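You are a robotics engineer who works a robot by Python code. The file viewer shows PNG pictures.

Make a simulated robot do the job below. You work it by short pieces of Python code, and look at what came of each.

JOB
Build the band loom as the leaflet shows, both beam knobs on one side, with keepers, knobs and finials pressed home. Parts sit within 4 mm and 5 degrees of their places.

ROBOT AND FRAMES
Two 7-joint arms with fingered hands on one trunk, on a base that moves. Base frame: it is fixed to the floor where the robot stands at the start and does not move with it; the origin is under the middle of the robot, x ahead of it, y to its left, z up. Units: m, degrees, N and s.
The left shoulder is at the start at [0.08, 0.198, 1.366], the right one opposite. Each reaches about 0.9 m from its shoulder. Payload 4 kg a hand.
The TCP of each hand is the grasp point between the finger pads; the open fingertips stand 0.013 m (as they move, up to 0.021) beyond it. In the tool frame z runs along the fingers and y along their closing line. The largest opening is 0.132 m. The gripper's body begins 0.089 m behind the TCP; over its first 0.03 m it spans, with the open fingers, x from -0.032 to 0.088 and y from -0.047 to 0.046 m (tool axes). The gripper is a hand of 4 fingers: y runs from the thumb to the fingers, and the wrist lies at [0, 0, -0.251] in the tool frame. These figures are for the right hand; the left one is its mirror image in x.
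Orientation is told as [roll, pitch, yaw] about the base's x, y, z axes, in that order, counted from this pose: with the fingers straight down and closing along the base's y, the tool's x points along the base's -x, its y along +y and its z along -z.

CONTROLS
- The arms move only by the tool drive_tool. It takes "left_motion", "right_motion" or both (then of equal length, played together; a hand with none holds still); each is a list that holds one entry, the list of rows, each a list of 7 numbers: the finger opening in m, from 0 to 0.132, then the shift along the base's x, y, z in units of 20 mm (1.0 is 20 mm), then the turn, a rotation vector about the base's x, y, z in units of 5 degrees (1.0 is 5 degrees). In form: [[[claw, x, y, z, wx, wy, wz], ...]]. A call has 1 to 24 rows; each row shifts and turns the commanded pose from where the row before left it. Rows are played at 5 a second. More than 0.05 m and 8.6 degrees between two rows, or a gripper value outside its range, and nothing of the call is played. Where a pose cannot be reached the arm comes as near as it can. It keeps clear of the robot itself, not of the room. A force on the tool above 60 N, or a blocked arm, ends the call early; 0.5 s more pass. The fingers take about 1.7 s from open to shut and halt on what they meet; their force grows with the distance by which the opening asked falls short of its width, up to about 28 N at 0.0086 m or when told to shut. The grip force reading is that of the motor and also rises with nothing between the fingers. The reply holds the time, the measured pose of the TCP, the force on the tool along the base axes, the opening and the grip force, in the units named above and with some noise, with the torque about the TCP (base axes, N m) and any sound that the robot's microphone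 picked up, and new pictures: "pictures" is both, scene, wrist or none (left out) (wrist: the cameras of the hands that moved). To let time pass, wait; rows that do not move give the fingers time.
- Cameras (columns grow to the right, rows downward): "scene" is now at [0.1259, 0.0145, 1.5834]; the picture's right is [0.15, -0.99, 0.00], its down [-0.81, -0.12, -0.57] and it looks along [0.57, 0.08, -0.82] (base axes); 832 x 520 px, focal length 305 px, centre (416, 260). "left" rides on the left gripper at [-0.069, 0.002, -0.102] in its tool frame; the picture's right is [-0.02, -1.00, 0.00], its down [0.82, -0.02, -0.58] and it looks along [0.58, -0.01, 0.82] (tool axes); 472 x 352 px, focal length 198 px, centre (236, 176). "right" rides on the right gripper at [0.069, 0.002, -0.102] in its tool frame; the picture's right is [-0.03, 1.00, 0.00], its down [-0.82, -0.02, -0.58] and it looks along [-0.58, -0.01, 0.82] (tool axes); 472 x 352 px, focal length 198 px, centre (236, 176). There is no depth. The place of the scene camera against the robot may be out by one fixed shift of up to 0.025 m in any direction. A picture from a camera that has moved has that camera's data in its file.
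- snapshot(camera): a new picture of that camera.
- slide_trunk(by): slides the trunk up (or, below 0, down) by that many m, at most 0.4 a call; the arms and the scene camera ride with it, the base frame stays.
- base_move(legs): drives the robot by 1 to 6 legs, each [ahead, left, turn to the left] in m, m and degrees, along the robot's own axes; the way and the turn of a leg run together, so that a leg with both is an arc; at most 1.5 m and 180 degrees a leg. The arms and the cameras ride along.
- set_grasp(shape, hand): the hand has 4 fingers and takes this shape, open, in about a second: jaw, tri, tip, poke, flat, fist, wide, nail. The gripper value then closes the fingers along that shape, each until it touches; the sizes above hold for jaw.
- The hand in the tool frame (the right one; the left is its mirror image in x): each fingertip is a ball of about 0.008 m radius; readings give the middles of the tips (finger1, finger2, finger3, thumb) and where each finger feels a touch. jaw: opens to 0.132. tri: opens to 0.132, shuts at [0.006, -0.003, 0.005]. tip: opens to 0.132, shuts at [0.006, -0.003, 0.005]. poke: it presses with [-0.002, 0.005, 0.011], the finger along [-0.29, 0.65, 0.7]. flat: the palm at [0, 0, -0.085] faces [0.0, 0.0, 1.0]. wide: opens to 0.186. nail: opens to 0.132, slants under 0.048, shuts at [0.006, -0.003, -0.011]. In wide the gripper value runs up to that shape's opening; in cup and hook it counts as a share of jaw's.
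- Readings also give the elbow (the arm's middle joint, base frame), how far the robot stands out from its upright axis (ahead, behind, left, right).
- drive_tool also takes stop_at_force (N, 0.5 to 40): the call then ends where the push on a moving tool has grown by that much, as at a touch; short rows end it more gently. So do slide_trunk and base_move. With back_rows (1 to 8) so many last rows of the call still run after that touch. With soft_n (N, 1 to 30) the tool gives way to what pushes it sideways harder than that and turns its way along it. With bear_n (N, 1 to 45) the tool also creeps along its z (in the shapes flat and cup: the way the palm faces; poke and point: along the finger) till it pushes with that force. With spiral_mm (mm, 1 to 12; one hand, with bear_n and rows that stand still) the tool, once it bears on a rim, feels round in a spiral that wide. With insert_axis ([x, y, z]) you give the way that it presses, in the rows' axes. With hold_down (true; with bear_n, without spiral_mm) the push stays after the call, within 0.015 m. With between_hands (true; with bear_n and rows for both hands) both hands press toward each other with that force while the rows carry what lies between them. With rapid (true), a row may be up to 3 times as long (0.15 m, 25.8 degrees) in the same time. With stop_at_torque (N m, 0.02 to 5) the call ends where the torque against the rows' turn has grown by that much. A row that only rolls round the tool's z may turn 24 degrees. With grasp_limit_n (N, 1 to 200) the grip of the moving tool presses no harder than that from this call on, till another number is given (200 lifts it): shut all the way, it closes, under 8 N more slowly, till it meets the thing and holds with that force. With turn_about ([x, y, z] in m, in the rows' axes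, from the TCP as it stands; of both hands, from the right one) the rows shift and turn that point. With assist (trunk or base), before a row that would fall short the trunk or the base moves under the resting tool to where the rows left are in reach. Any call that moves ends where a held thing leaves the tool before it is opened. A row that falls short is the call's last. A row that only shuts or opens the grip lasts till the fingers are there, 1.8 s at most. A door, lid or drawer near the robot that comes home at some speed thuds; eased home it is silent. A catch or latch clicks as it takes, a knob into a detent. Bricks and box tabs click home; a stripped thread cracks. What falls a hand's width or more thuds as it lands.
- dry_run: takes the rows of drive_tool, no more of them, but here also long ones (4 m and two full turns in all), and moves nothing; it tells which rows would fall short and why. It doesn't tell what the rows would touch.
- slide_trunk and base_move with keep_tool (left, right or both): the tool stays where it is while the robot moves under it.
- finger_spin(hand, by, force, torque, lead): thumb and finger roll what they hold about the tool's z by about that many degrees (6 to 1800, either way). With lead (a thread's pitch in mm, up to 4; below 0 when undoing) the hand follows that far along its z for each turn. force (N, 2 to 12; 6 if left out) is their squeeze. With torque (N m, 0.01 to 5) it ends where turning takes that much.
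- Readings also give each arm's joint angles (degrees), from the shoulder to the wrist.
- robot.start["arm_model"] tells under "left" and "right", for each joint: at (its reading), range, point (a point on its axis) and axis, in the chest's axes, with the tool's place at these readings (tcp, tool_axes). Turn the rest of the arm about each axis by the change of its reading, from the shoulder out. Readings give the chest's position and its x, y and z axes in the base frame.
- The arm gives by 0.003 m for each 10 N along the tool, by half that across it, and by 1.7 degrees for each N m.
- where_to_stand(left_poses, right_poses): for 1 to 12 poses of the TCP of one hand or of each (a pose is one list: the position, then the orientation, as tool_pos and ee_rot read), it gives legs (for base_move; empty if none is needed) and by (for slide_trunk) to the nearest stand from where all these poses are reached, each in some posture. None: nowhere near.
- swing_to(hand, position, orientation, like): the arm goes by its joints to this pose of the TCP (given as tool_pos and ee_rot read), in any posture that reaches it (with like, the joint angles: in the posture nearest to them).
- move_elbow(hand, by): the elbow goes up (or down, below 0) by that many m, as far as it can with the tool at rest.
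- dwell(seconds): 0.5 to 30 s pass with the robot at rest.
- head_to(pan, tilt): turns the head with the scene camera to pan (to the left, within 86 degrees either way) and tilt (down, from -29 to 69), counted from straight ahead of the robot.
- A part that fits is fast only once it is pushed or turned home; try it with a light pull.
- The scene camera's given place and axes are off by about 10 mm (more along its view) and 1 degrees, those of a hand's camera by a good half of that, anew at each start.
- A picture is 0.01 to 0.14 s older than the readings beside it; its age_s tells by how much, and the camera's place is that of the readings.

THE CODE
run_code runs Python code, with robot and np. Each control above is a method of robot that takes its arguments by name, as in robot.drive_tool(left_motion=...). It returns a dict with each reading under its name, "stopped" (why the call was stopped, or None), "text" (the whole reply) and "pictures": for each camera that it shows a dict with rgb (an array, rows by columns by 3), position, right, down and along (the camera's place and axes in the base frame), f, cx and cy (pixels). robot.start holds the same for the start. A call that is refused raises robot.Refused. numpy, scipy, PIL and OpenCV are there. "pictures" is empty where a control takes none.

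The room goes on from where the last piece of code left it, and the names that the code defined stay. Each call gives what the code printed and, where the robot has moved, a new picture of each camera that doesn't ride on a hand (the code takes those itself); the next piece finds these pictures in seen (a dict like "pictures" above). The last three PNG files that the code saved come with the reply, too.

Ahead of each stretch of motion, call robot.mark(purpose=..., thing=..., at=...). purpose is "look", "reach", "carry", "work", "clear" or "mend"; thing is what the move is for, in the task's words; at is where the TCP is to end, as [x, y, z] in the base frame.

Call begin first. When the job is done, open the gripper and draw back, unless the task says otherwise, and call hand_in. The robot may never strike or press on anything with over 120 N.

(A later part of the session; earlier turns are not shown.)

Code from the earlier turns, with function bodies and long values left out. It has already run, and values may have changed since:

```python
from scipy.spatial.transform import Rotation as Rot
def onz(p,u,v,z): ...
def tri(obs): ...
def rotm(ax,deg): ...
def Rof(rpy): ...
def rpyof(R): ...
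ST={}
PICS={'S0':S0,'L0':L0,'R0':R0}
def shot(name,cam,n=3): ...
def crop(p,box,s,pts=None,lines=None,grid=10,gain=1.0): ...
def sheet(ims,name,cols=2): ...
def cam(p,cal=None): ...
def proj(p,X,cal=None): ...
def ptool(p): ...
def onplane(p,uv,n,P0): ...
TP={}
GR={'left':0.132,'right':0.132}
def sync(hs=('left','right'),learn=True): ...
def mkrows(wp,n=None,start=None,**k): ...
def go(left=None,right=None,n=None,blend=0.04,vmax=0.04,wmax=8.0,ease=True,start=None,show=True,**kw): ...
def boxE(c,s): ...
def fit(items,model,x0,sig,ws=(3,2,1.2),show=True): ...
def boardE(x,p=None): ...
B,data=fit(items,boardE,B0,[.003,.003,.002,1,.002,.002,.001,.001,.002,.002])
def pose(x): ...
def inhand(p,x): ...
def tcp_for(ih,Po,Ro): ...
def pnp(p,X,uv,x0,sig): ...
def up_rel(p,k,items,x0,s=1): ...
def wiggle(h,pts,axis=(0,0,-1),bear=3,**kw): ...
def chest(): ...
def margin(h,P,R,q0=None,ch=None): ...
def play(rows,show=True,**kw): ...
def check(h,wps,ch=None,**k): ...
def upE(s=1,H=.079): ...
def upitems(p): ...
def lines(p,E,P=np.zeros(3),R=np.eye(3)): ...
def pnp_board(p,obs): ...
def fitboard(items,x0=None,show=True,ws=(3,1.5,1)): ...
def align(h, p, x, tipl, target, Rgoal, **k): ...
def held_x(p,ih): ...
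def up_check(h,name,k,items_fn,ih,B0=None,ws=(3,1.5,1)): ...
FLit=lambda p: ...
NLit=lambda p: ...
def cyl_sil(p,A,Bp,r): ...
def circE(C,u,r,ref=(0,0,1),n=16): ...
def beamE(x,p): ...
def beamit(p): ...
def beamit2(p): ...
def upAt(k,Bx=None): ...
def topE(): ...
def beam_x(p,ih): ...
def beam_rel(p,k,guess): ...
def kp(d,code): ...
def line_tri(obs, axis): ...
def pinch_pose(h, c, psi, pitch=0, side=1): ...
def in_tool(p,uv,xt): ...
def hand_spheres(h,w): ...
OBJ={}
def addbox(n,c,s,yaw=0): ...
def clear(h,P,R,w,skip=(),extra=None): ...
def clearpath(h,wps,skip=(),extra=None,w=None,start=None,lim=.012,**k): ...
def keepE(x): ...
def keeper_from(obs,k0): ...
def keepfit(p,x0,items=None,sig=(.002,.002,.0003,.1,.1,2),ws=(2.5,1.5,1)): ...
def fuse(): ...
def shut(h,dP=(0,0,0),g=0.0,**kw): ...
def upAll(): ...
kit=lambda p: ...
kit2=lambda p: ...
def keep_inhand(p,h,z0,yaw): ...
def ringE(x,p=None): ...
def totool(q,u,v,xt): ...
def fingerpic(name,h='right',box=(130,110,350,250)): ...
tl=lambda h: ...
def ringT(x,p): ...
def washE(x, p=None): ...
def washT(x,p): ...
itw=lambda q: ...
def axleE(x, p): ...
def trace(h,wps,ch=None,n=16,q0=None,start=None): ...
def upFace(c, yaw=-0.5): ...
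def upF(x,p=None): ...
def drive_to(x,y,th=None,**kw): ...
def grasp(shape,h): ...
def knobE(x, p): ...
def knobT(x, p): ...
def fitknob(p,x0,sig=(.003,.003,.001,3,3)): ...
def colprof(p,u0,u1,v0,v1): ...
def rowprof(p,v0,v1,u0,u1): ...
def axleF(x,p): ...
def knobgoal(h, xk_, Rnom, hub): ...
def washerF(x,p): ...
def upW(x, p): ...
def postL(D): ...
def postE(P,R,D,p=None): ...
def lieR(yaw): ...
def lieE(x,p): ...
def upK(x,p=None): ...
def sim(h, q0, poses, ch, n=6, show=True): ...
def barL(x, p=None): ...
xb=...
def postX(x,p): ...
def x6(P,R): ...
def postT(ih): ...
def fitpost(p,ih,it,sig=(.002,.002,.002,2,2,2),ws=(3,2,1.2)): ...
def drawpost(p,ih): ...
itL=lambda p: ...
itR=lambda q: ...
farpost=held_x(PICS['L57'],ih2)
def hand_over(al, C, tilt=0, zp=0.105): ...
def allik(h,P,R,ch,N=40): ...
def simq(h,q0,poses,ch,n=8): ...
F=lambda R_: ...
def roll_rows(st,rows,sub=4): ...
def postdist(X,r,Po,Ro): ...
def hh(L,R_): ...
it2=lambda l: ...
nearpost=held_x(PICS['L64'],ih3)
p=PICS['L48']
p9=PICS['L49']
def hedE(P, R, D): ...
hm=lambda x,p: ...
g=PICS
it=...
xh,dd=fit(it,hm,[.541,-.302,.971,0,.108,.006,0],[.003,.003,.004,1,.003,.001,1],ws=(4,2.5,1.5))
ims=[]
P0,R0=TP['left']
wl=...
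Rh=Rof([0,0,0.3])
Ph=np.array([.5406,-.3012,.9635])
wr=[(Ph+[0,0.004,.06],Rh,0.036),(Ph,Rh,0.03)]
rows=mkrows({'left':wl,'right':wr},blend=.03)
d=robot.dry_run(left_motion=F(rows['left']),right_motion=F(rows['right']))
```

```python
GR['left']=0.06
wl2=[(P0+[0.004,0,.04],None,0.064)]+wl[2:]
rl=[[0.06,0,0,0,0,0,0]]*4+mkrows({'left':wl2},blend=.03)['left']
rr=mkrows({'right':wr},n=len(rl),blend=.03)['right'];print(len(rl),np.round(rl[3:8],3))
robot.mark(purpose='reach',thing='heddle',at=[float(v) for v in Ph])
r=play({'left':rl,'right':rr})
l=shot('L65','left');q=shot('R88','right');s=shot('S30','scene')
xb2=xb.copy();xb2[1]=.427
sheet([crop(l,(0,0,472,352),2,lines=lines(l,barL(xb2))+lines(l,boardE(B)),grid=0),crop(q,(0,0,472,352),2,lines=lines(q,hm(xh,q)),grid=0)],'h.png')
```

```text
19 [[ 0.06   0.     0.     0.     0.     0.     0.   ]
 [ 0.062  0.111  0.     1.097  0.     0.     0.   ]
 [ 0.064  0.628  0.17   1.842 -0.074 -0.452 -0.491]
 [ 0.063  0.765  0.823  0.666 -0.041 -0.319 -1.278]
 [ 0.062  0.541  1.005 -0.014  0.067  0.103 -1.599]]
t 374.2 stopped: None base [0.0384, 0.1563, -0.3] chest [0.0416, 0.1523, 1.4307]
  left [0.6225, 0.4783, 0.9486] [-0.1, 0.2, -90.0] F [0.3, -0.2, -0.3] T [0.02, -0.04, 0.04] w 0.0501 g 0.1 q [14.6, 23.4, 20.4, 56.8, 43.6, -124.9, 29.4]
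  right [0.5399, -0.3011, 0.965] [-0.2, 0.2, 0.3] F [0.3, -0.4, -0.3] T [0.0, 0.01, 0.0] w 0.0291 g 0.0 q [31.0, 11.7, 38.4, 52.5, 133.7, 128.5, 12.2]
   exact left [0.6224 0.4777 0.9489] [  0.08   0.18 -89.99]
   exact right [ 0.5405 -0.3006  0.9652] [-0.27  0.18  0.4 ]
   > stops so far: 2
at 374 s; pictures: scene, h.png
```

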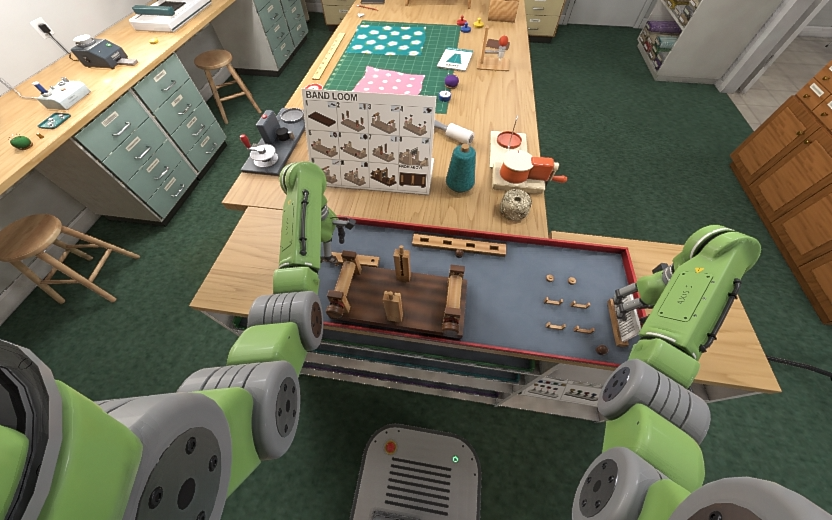

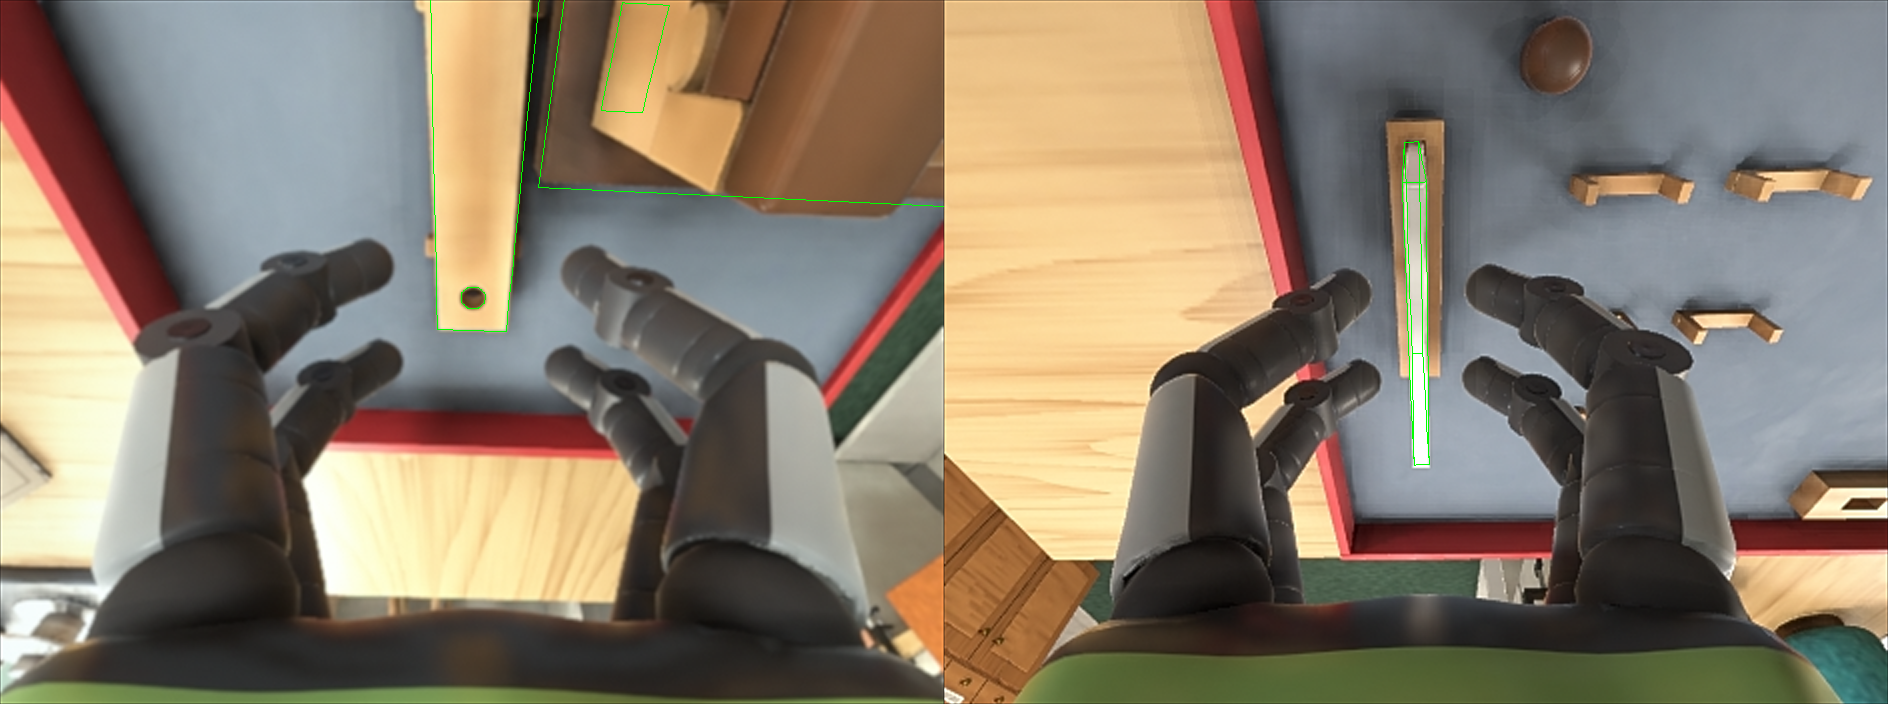

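```python
l=PICS['L65'];q=PICS['R88']
bm=lambda x,p:barL([x[0],x[1],.906,x[2]]+list(xb[4:]))
xx,dd=fit([(l,1,.3,.7),(l,1,.86,.98),(l,3,.02,.14),(l,3,.3,.7),(l,2)]+[(l,12+k,0,1) for k in range(8)],bm,[.6233,.427,0],[.002,.002,1],ws=(2.5,1.5))
print('board corner',onz(l,268.5,93,.9135),'prong',onz(l,213.5,117.5,.897),onz(l,213.5,128,.897))
xh2,dd=fit([(q,0,.1,.9),(q,1,.1,.9),(q,2),(q,3)],lambda x,p:hedE(np.array([x[0],x[1],xh[2]]),rotm([0,0,1],x[2]),[.1076,.0061,.08]),[xh[0],xh[1],xh[3]],[.002,.002,1],ws=(2,1.2))
TP['left']=ptool(l);TP['right']=ptool(q)
yb=xx[1]+.0505
Pb=np.array([xx[0]-np.sin(np.radians(xx[2]))*.0505,yb,.9057]);Rb=Rof([0,0,-90+xx[2]])
Ph=np.array([xh2[0],xh2[1],.9635]);Rh=Rof([0,0,xh2[2]]);print(Pb,Ph)
robot.mark(purpose='reach',thing='top bar',at=[float(v) for v in Pb])
r=go(left=[(Pb+[0,0,.015],Rb,0.046),(Pb,Rb,0.043)],right=[(Ph,Rh,0.016)],n=4,blend=.01)
if not r['short'] and not tl('left') and not tl('right'):
    r=play({'left':[[0,0,0,0,0,0,0]],'right':[[0,0,0,0,0,0,0]]})
l=shot('L66','left');q=shot('R89','right')
sheet([crop(l,(0,0,472,352),2,lines=lines(l,bm(xx,l))+lines(l,boardE(B)),grid=0),crop(q,(0,0,472,352),2,lines=lines(q,hm(xh,q)),grid=0)],'h.png')
```

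```text
fit [0.6246 0.4272 1.181 ] 
 sd [0.0001 0.0001 0.0984] 
 res [(1, -0.08), (1, -0.23), (3, -0.15), (3, -0.11), (2, -0.26), (12, -0.11), (13, -0.24), (14, -0.13), (15, -0.14), (16, -0.27), (17, -0.39), (18, -0.5), (19, -0.24)]
board corner [0.6035 0.442  0.9135] prong [0.6428 0.466  0.897 ] [0.6431 0.4749 0.897 ]
fit [ 0.5411 -0.3012 -0.0301] 
 sd [0.0001 0.0001 0.197 ] 
 res [(0, -0.05), (1, -0.03), (2, 0.1)]
[0.6235 0.4777 0.9057] [ 0.5411 -0.3012  0.9635]
t 376.2 stopped: None base [0.0384, 0.1563, -0.3] chest [0.042, 0.1524, 1.4237]
  left [0.6241, 0.4784, 0.906] [0.0, -0.2, -88.7] F [0.3, -0.2, 0.3] T [-0.02, 0.04, -0.03] w 0.0414 g 0.1 q [14.7, 25.7, 15.3, 53.6, 39.0, -116.1, 25.6]
  right [0.5404, -0.303, 0.9612] [0.3, -0.3, -0.2] F [-0.4, 0.4, 0.3] T [0.0, 0.0, -0.01] w 0.0171 g 0.1 q [31.4, 11.9, 38.4, 52.9, 133.7, 129.6, 11.9]
   exact left [0.6252 0.4772 0.9071] [ -0.02  -0.3  -88.75]
   exact right [ 0.5413 -0.3006  0.9619] [ 0.3  -0.24 -0.13]
   > stops so far: 2
t 377.3 stopped: None base [0.0384, 0.1563, -0.3] chest [0.0421, 0.1524, 1.4237]
  left [0.6242, 0.478, 0.9061] [0.0, -0.2, -88.8] F [-0.6, -0.6, -0.8] T [0.02, -0.01, 0.01] w 0.0234 g 27.4 q [14.6, 25.8, 15.3, 53.6, 39.0, -116.1, 25.6]
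  right [0.5404, -0.3029, 0.9609] [0.3, -0.2, -0.2] F [0.1, -0.3, -0.4] T [-0.01, 0.0, -0.03] w 0.0013 g 27.9 q [31.4, 12.0, 38.4, 52.9, 133.7, 129.6, 11.9]
   exact left [0.6253 0.4767 0.9072] [ -0.05  -0.3  -88.76]
   exact right [ 0.5413 -0.3006  0.9616] [ 0.31 -0.22 -0.13]
   > left_mean force: [0.09, 0.03, 0.18]
   > left_touch: [[-0.0179, 0.0171, 0.0053], [0.0177, 0.0157, 0.0048], [0.0175, -0.0141, 0.0051], [-0.019, -0.0137, 0.0057]]
   > right_mean force: [-0.02, -0.2, 0.05]
   > right_touch: [[0.0174, 0.0026, 0.0027], [-0.018, 0.0018, 0.0029], [-0.0185, -0.0026, 0.0029], [0.018, -0.0022, 0.003]]
   > stops so far: 2
at 377 s; pictures: scene, h.png
```

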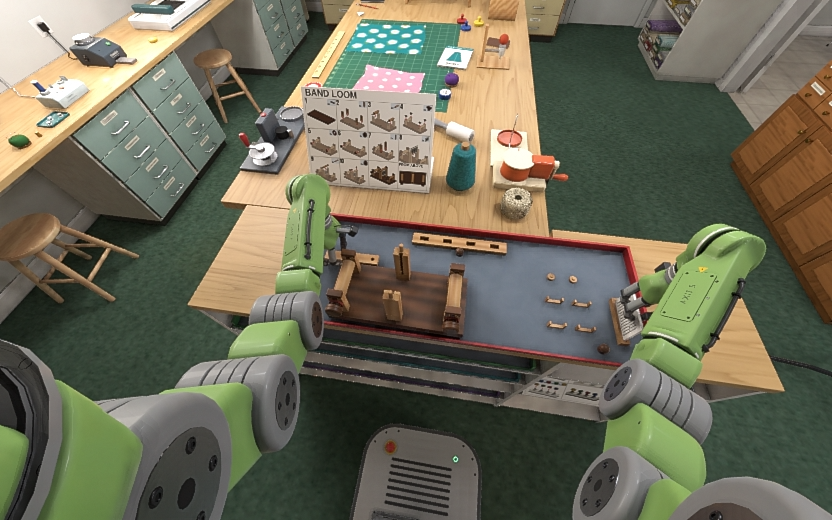

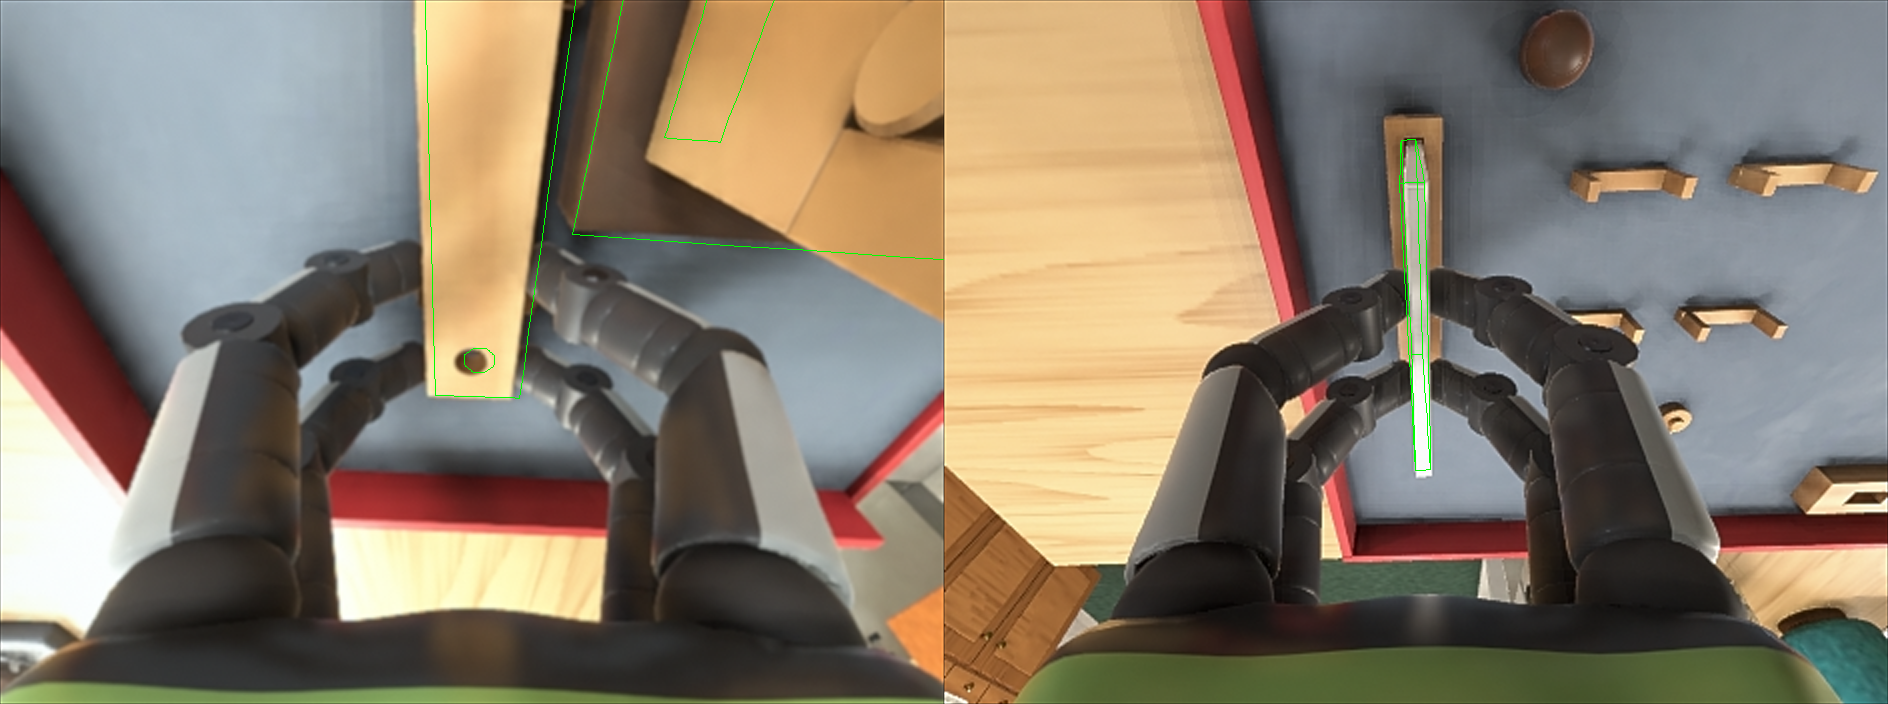

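```python
q=PICS['R89']
HD=[.1078,.0061,.083]
def hedT(ih):
    def f(x,p):
        P,R=ptool(p);dR=Rot.from_rotvec(np.radians(x[3:])).as_matrix();return hedE(P+R@(ih[0]+x[:3]),R@dR@ih[1],HD)
    return f
def fitgen(T,p,ih,it,sig,ws=(3,2,1.2)):
    x,d=fit(it,T(ih),np.zeros(6),sig,ws=ws);dR=Rot.from_rotvec(np.radians(x[3:])).as_matrix();return (ih[0]+x[:3],dR@ih[1])
ihH=inhand(q,np.r_[xh[:3],0,0,0])
itH=lambda q:[(q,0,.03,.25),(q,1,.03,.25),(q,0,.72,.97),(q,1,.72,.97),(q,2,.25,.75),(q,3,.25,.75),(q,4,.1,.8),(q,5,.1,.8)]
ihH=fitgen(hedT,q,ihH,itH(q),[.002,.002,.003,1.5,.3,1],ws=(4,2,1.2));print(ihH)
fuse()
P0,R0=TP['right']
Ctop=np.array([0.5218,0.2662,1.066+HD[2]]);Pt,Rt=tcp_for(ihH,Ctop,rotm([0,0,1],-0.4));print(Pt,rpyof(Rt))
wr=[(P0+[0,0,.05],None,None),(np.array([0.555,-0.12,1.085]),None,None),(np.array([0.535,0.12,1.14]),Rt,None),(Pt,Rt,None)]
rows=mkrows({'right':wr},blend=.05);print(len(rows['right']),np.round(rows['right'][:3],3))
d=robot.dry_run(right_motion=F(rows['right']));print(d['text'])
exH=np.array([[x,0,z,.004] for x in np.linspace(-.051,.051,9) for z in(.03,.05,.071)])
clearpath('right',wr,w=.002,extra=exH,skip=('heddle','floor'),lim=.03,blend=.05)
```

```text
fit [-0.      0.0005 -0.0031  0.0103 -0.2448  0.072 ] 
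 sd [0.0002 0.0001 0.0006 0.1887 0.3753 0.0896] 
 res [(0, 0.31), (1, -0.18), (0, -0.16), (1, 0.2), (2, -0.05), (3, 0.14), (4, -0.01), (5, 0.11)]
(array([ 0.0006,  0.    , -0.012 ]), array([[-1.    ,  0.0009,  0.0004],
       [ 0.0009,  1.    ,  0.0056],
       [-0.0003,  0.0056, -1.    ]]))
[0.5224 0.2662 1.137 ] [ 0.3185  0.0202 -0.4527]
18 [[0.    0.    0.    1.052 0.    0.    0.   ]
 [0.    0.063 0.812 1.57  0.    0.    0.   ]
 [0.    0.108 1.385 0.769 0.    0.    0.   ]]
every row is in reach
right fingertips at the last pose, as now bent (base frame): [[0.504, 0.273, 1.134], [0.54, 0.273, 1.134], [0.54, 0.259, 1.134], [0.504, 0.259, 1.134]]
clearance right {'hstand': -9.5, 'postF': 27.0, 'pinF': 5.5, 'postN': 27.0, 'pinN': 6.2}
at 377 s; pictures: scene
```

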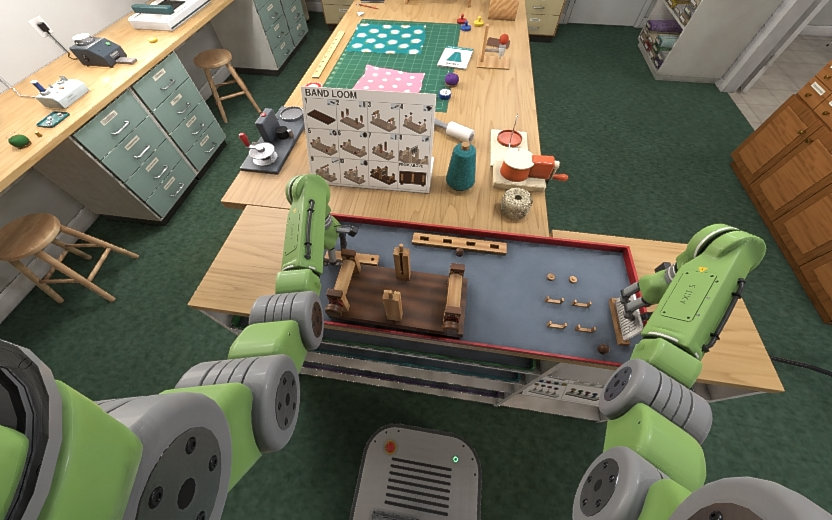

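```python
Pt=Pt+[0,0,.004]
wr=[(P0+[0,0,.075],None,None),(np.array([0.555,-0.12,1.09]),None,None),(np.array([0.535,0.12,1.145]),Rt,None),(Pt,Rt,None)]
rows=mkrows({'right':wr},blend=.04);print(len(rows['right']),np.round(rows['right'][:3],3))
robot.mark(purpose='carry',thing='heddle',at=[0.522,0.266,1.018])
r=play(rows)
q=shot('R90','right');s=shot('S31','scene')
pl=lambda p:lines(p,postX(farpost,p))+lines(p,postX(nearpost,p))
crop(q,(0,0,472,352),2,grid=0).save('h.png')
sheet([crop(q,(196,0,276,190),6),crop(q,(196,0,276,190),6,lines=pl(q)+lines(q,hedT(ihH)(np.zeros(6),q))),crop(s,(360,200,460,340),7)],'b1.png',3)
```

```text
18 [[0.    0.    0.    1.082 0.    0.    0.   ]
 [0.    0.015 0.187 1.839 0.    0.    0.   ]
 [0.    0.085 1.087 1.143 0.    0.    0.   ]]
t 381.4 stopped: None base [0.0384, 0.1563, -0.3] chest [0.0429, 0.1555, 1.423]
  right [0.5218, 0.2689, 1.1419] [0.1, 0.3, -0.3] F [1.0, -0.7, -0.3] T [-0.03, 0.0, -0.01] w 0.0024 g 28.1 q [-38.1, 16.4, 74.6, 23.3, 116.8, 151.9, 64.9]
   exact right [0.5215 0.2705 1.141 ] [ 0.09  0.25 -0.3 ]
   > left_touch: [[-0.0178, 0.0161, 0.0053], [0.0176, 0.0164, 0.0045], [0.0188, -0.014, 0.0038], [-0.019, -0.0146, 0.0046]]
   > right_touch: [[0.018, 0.0037, 0.0027], [-0.0179, 0.0021, 0.0029], [-0.0179, -0.0021, 0.0026], [0.0176, -0.0029, 0.0032]]
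   > stops so far: 2
at 381 s; pictures: scene, h.png
```

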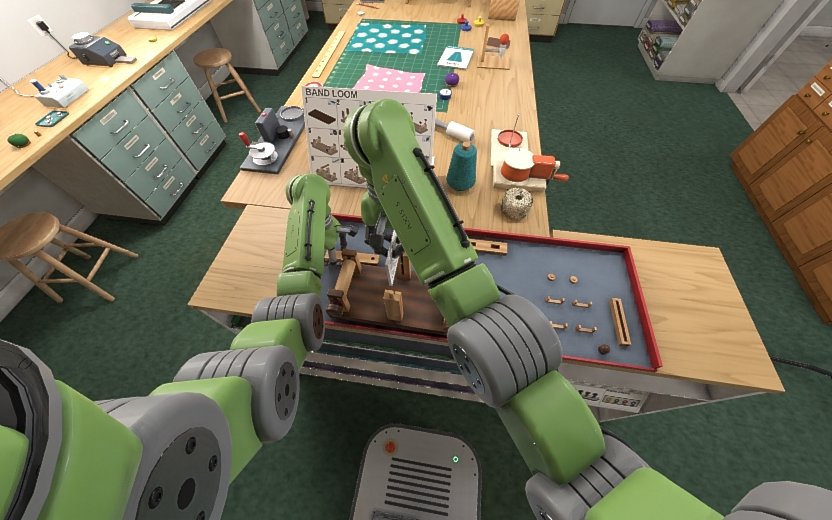

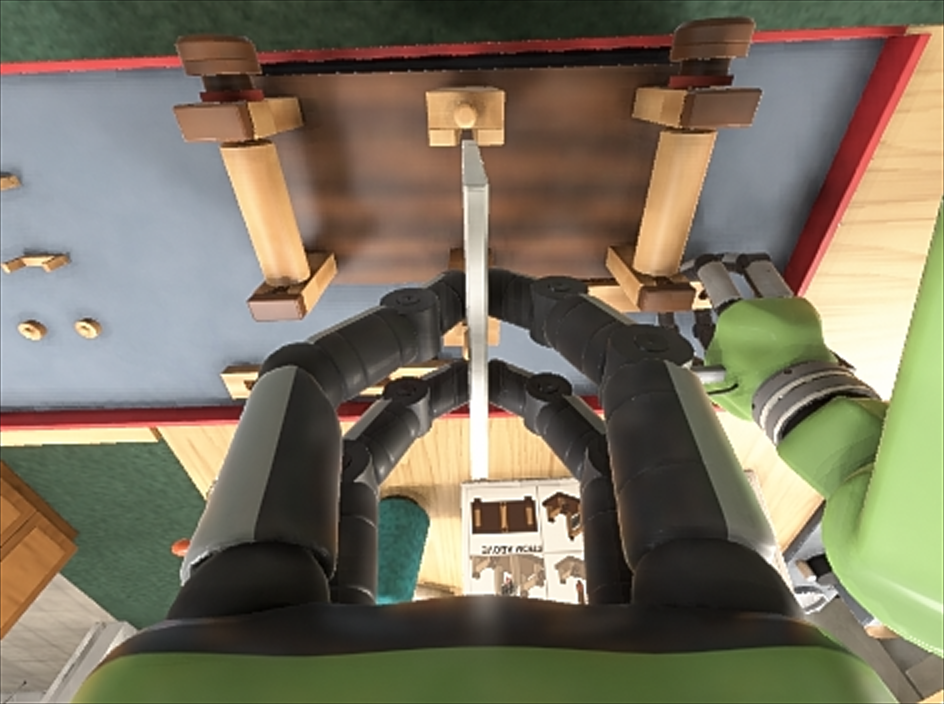

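```python
sheet([crop(q,(201,35,271,105),12),crop(q,(201,35,271,105),12,lines=pl(q)+lines(q,hedT(ihH)(np.zeros(6),q))),crop(q,(201,115,271,185),12),crop(q,(201,115,271,185),12,lines=pl(q)+lines(q,hedT(ihH)(np.zeros(6),q)))],'b2.png',2)
s=PICS['S31'];Pq,Rq=ptool(q)
Eh=hedT(ihH)(np.zeros(6),q)
sheet([crop(s,(370,225,430,325),9,gain=1.3),crop(s,(370,225,430,325),9,gain=1.3,lines=pl(s)+lines(s,Eh))],'b3.png',2)
print(cam(q)[0],nearpost,farpost)
```

```text
[0.4469 0.2709 1.2531] [ 0.4637  0.2662  0.9146 -0.1143 -0.0745 -0.6801] [  0.5815   0.2649   0.914    0.3099  -0.2662 179.3138]
at 381 s; pictures: b2.png, b3.png
```

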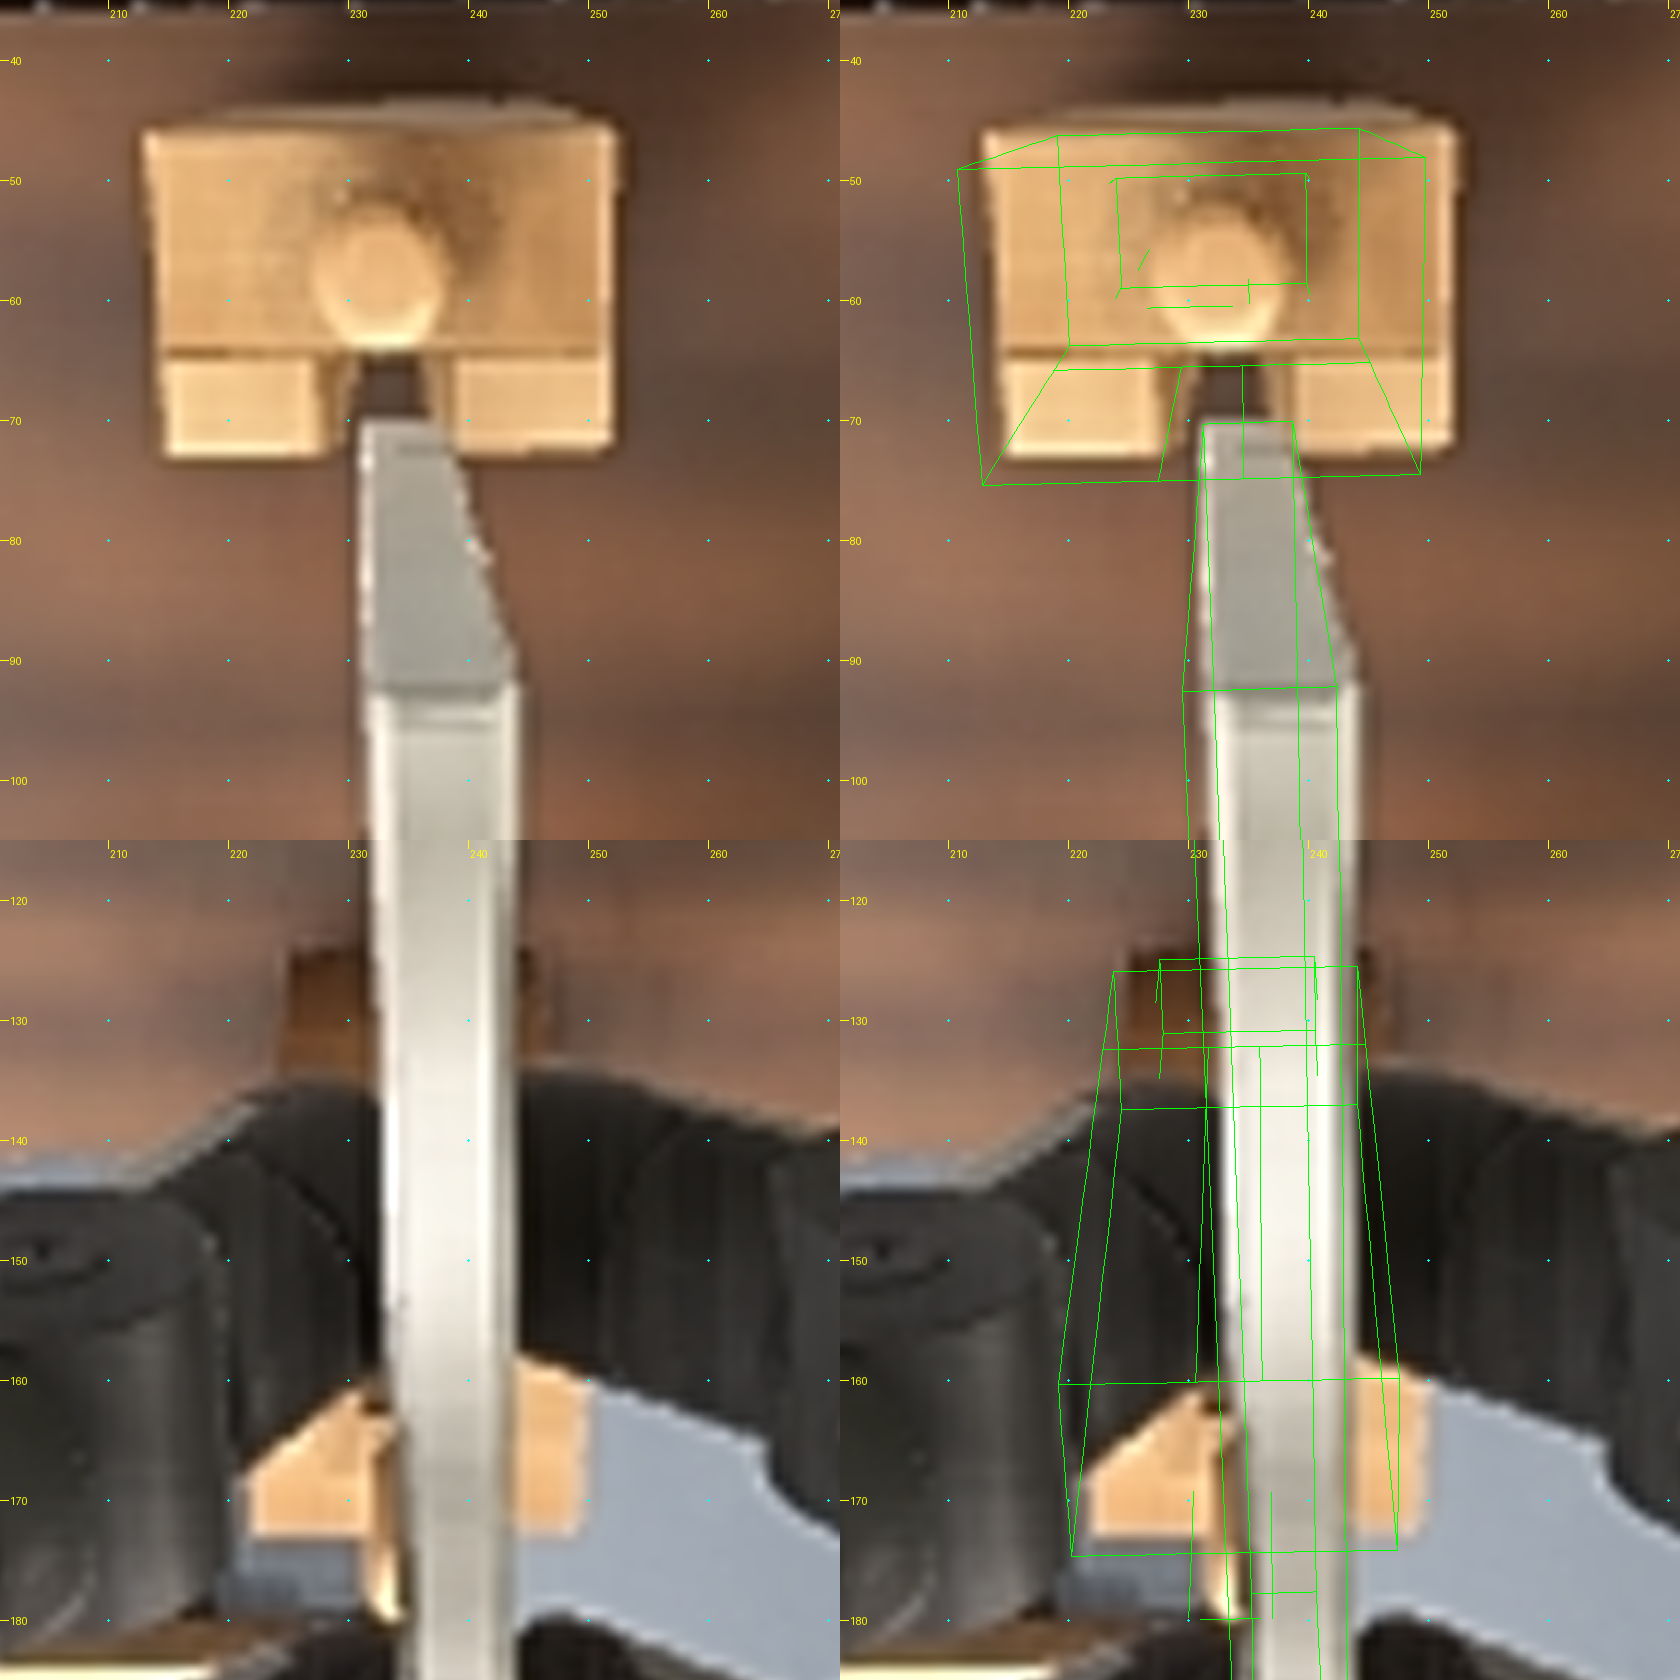

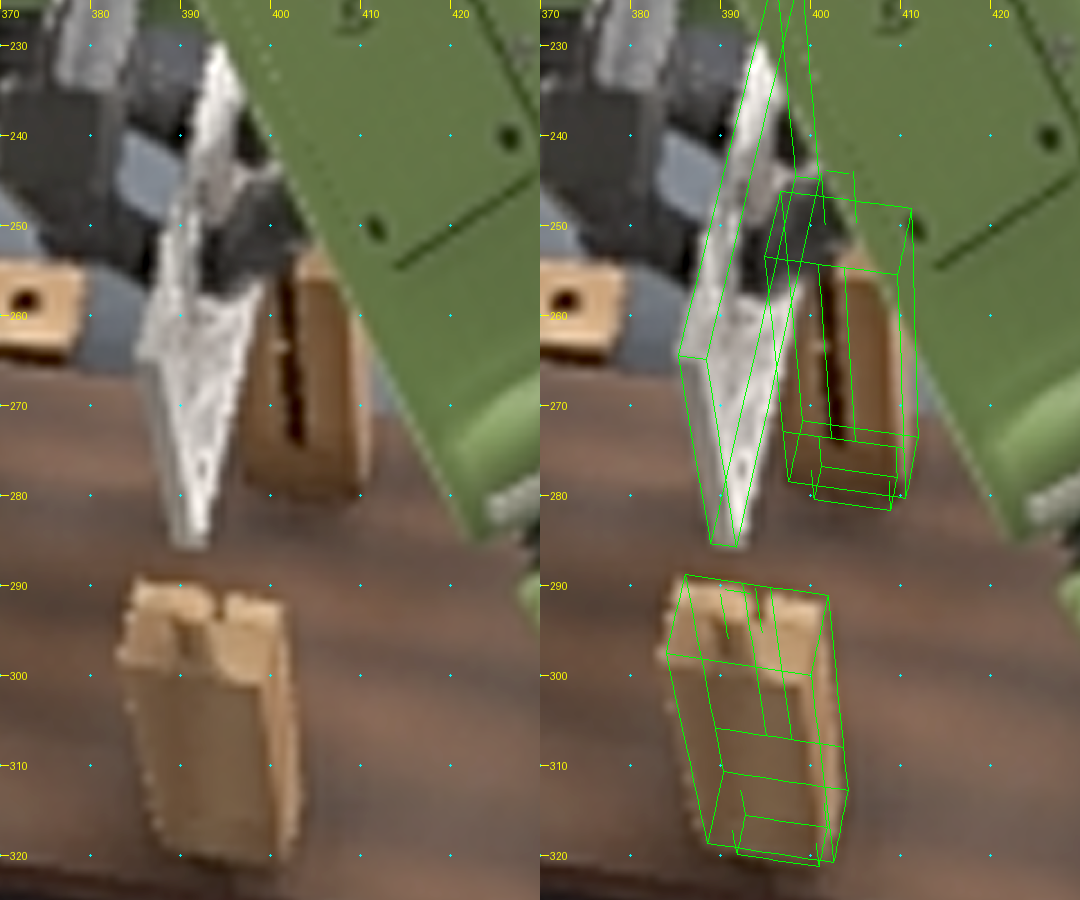

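```python
c=[onz(q,*uv,1.035) for uv in ((213.2,45.8),(252.5,45.5),(214.8,73.2),(252,72.2),(233,64.5),(227.3,68),(238.8,68),(221.8,173),(249.3,172.8))]
for v in c: print(v)
print('near centre',np.mean(c[:4],0),'far back mid',np.mean(c[7:],0))
ihH2=fitgen(hedT,q,ihH,itH(q)+[(q,10,.2,.8)],[.001,.001,.001,1.5,.5,1],ws=(2.5,1.5,1.0))
xH=held_x(q,ihH2);Po,Ro=pose(xH);print(Po,np.degrees(Rot.from_matrix(Ro).as_rotvec()),'bottom ends',Po+Ro@[-HD[0]/2,0,-HD[2]],Po+Ro@[HD[0]/2,0,-HD[2]])
sheet([crop(q,(211,55,261,105),12,lines=lines(q,hedT(ihH2)(np.zeros(6),q))),crop(q,(211,200,261,250),12,lines=lines(q,hedT(ihH2)(np.zeros(6),q)))],'b4.png',2)
```

```text
[0.45  0.251 1.035]
[0.4509 0.2871 1.035 ]
[0.4725 0.2503 1.035 ]
[0.4728 0.2869 1.035 ]
[0.4656 0.2685 1.035 ]
[0.4684 0.2629 1.035 ]
[0.4687 0.2741 1.035 ]
[0.5903 0.2486 1.035 ]
[0.5913 0.2849 1.035 ]
near centre [0.4615 0.2688 1.035 ] far back mid [0.5908 0.2667 1.035 ]
fit [-0.0003  0.0004 -0.001   0.859   0.3775  0.4823] 
 sd [0.0001 0.0001 0.0003 0.1828 0.119  0.0904] 
 res [(0, 0.13), (1, -0.11), (0, -0.25), (1, 0.25), (2, 0.09), (3, 0.14), (4, 0.08), (5, -0.06), (10, -0.05)]
[0.5212 0.2709 1.154 ] [-1.0829  0.6155 -0.73  ] bottom ends [0.4664 0.27   1.0715] [0.5742 0.2686 1.0704]
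at 381 s; pictures: b4.png
```

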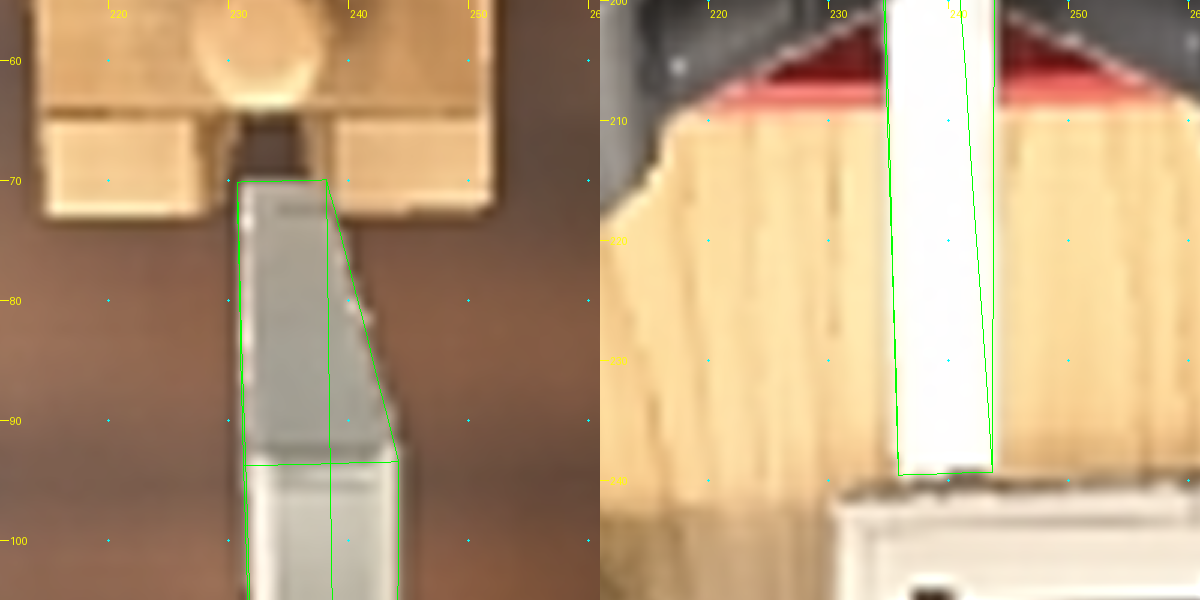

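```python
TP['right']=ptool(q)
Rgoal=rotm([0,0,1],-0.85)
Pt,Rt=tcp_for(ihH2,np.array([0.5207,0.2678,1.043+HD[2]]),Rgoal);print(Pt,rpyof(Rt))
r=go(right=[(Pt+[0,0,.018],Rt,None),(Pt,Rt,None)],n=3,blend=.005)
q=shot('R91','right')
ihH3=fitgen(hedT,q,ihH2,itH(q)+[(q,10,.2,.8)],[.0005,.0005,.0005,1,.2,.5],ws=(1.5,1.0))
xH=held_x(q,ihH3);Po,Ro=pose(xH);print(Po,np.degrees(Rot.from_matrix(Ro).as_rotvec()),'bottom ends',Po+Ro@[-HD[0]/2,0,-HD[2]],Po+Ro@[HD[0]/2,0,-HD[2]])
sheet([crop(q,(201,35,271,105),12),crop(q,(201,130,271,200),12)],'b5.png',2)
```

```text
[0.5211 0.2677 1.113 ] [ 1.1761 -0.3636 -0.4254]
t 383.2 stopped: None base [0.0384, 0.1563, -0.3] chest [0.0425, 0.1555, 1.4163]
  right [0.5216, 0.2634, 1.1141] [1.1, -0.4, -0.8] F [-0.5, 0.3, -0.2] T [0.0, -0.02, 0.0] w 0.0024 g 27.8 q [-37.5, 12.2, 73.9, 27.6, 120.5, 147.9, 68.1]
   exact right [0.5223 0.2634 1.1147] [ 1.06 -0.41 -0.69]
   > left_touch: [[-0.0181, 0.016, 0.0056], [0.0182, 0.0163, 0.0043], [0.018, -0.014, 0.0039], [-0.0185, -0.0139, 0.0053]]
   > right_touch: [[0.0182, 0.0028, 0.0028], [-0.0179, 0.0013, 0.0028], [-0.0177, -0.0018, 0.0025], [0.0175, -0.0017, 0.0027]]
   > stops so far: 2
fit [ 0.      0.     -0.0002  0.0175  0.0061  0.0033] 
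 sd [0.0001 0.0001 0.0003 0.1712 0.0977 0.0854] 
 res [(0, 0.2), (1, -0.12), (0, -0.26), (1, 0.18), (2, 0.03), (3, 0.15), (4, 0.1), (5, -0.07), (10, -0.07)]
[0.5218 0.2635 1.1278] [-0.1348 -0.0404 -1.1156] bottom ends [0.468  0.2644 1.0448] [0.5758 0.2623 1.0449]
at 383 s; pictures: scene, b5.png
```

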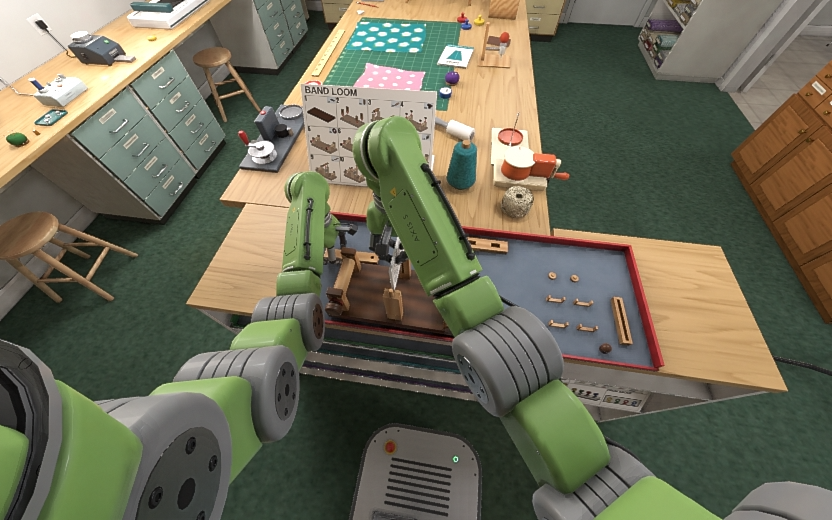

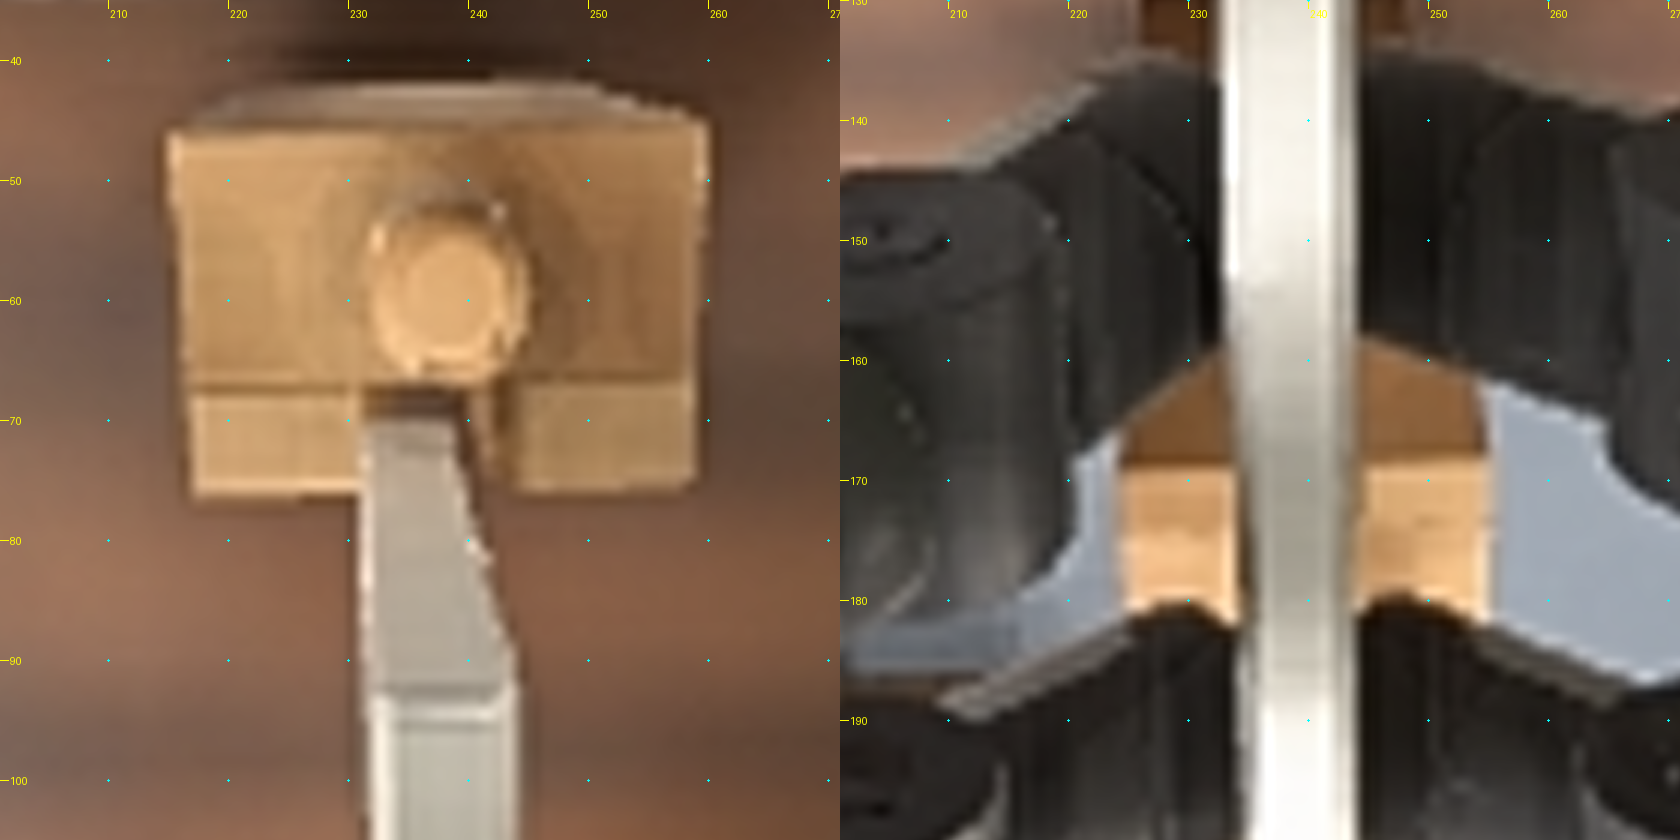

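```python
c=[onz(q,*uv,1.035) for uv in ((215.2,46),(260,45),(217,76.4),(258.8,75.6),(237.5,67.3),(224,169),(255.2,168.3))]
for v in c: print(v)
n_=(c[2]+c[3])/2;f_=(c[5]+c[6])/2;mid=(n_+f_)/2;yaw=np.degrees(np.arctan2(f_[1]-n_[1],f_[0]-n_[0]));print(n_,f_,mid,yaw)
bot=Po+Ro@[0,0,-HD[2]];print('offset',mid-bot, 'now',ST['right_tool_pos']);sync(learn=False);print(TP['right'][0])
```

```text
[0.4514 0.2497 1.035 ]
[0.4522 0.2858 1.035 ]
[0.4734 0.2491 1.035 ]
[0.4744 0.2855 1.035 ]
[0.4672 0.2671 1.035 ]
[0.5694 0.248  1.035 ]
[0.5704 0.2839 1.035 ]
[0.4739 0.2673 1.035 ] [0.5699 0.266  1.035 ] [0.5219 0.2666 1.035 ] -0.7765265402877191
offset [-0.      0.0033 -0.0098] now [0.5216, 0.2634, 1.1141]
[0.5223 0.2634 1.1147]
at 383 s; pictures: none, as the robot has not moved
```

```python
robot.mark(purpose='work',thing='heddle',at=[0.5223,0.2667,1.013])
rows=[[0,0,0.0033/.02,-0.002/.02,0,0,0.3/5]]+[[0,0,0,-0.0052/.02,0,0,0]]*20
P0=TP['right'][0].copy()
r=play({'right':rows},stop_at_force=5);print('went',TP['right'][0]-P0)
q=shot('R92','right');s=shot('S32','scene')
sheet([crop(q,(166,10,306,280),3.4),crop(s,(370,225,430,325),9,gain=1.3)],'b6.png',2)
```

```text
t 388.3 stopped: stopped in row 21 (right hand): the force on the tool changed by as much as was asked; the commanded pose now lies on the row's line, as far along as the tool got base [0.0384, 0.1563, -0.3] chest [0.0429, 0.156, 1.4191]
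  right [0.5212, 0.2663, 1.0153] [1.0, -0.2, -0.4] F [0.0, -0.4, 0.6] T [0.01, -0.01, -0.04] w 0.0026 g 28.4 q [-37.6, 10.2, 57.0, 38.1, 132.6, 131.6, 79.8]
   exact right [0.5225 0.2679 1.0135] [ 1.   -0.22 -0.22]
   > left_touch: [[-0.0177, 0.0155, 0.0048], [0.0171, 0.0165, 0.0044], [0.018, -0.0133, 0.0042], [-0.0193, -0.0147, 0.0055]]
   > right_touch: [[0.0173, 0.0018, 0.0028], [-0.0182, 0.0022, 0.0036], [-0.0183, -0.0023, 0.0035], [0.0179, -0.0019, 0.0029]]
   > stops so far: 2
went [ 0.0002  0.0046 -0.1011]
at 388 s; pictures: scene, b6.png
```

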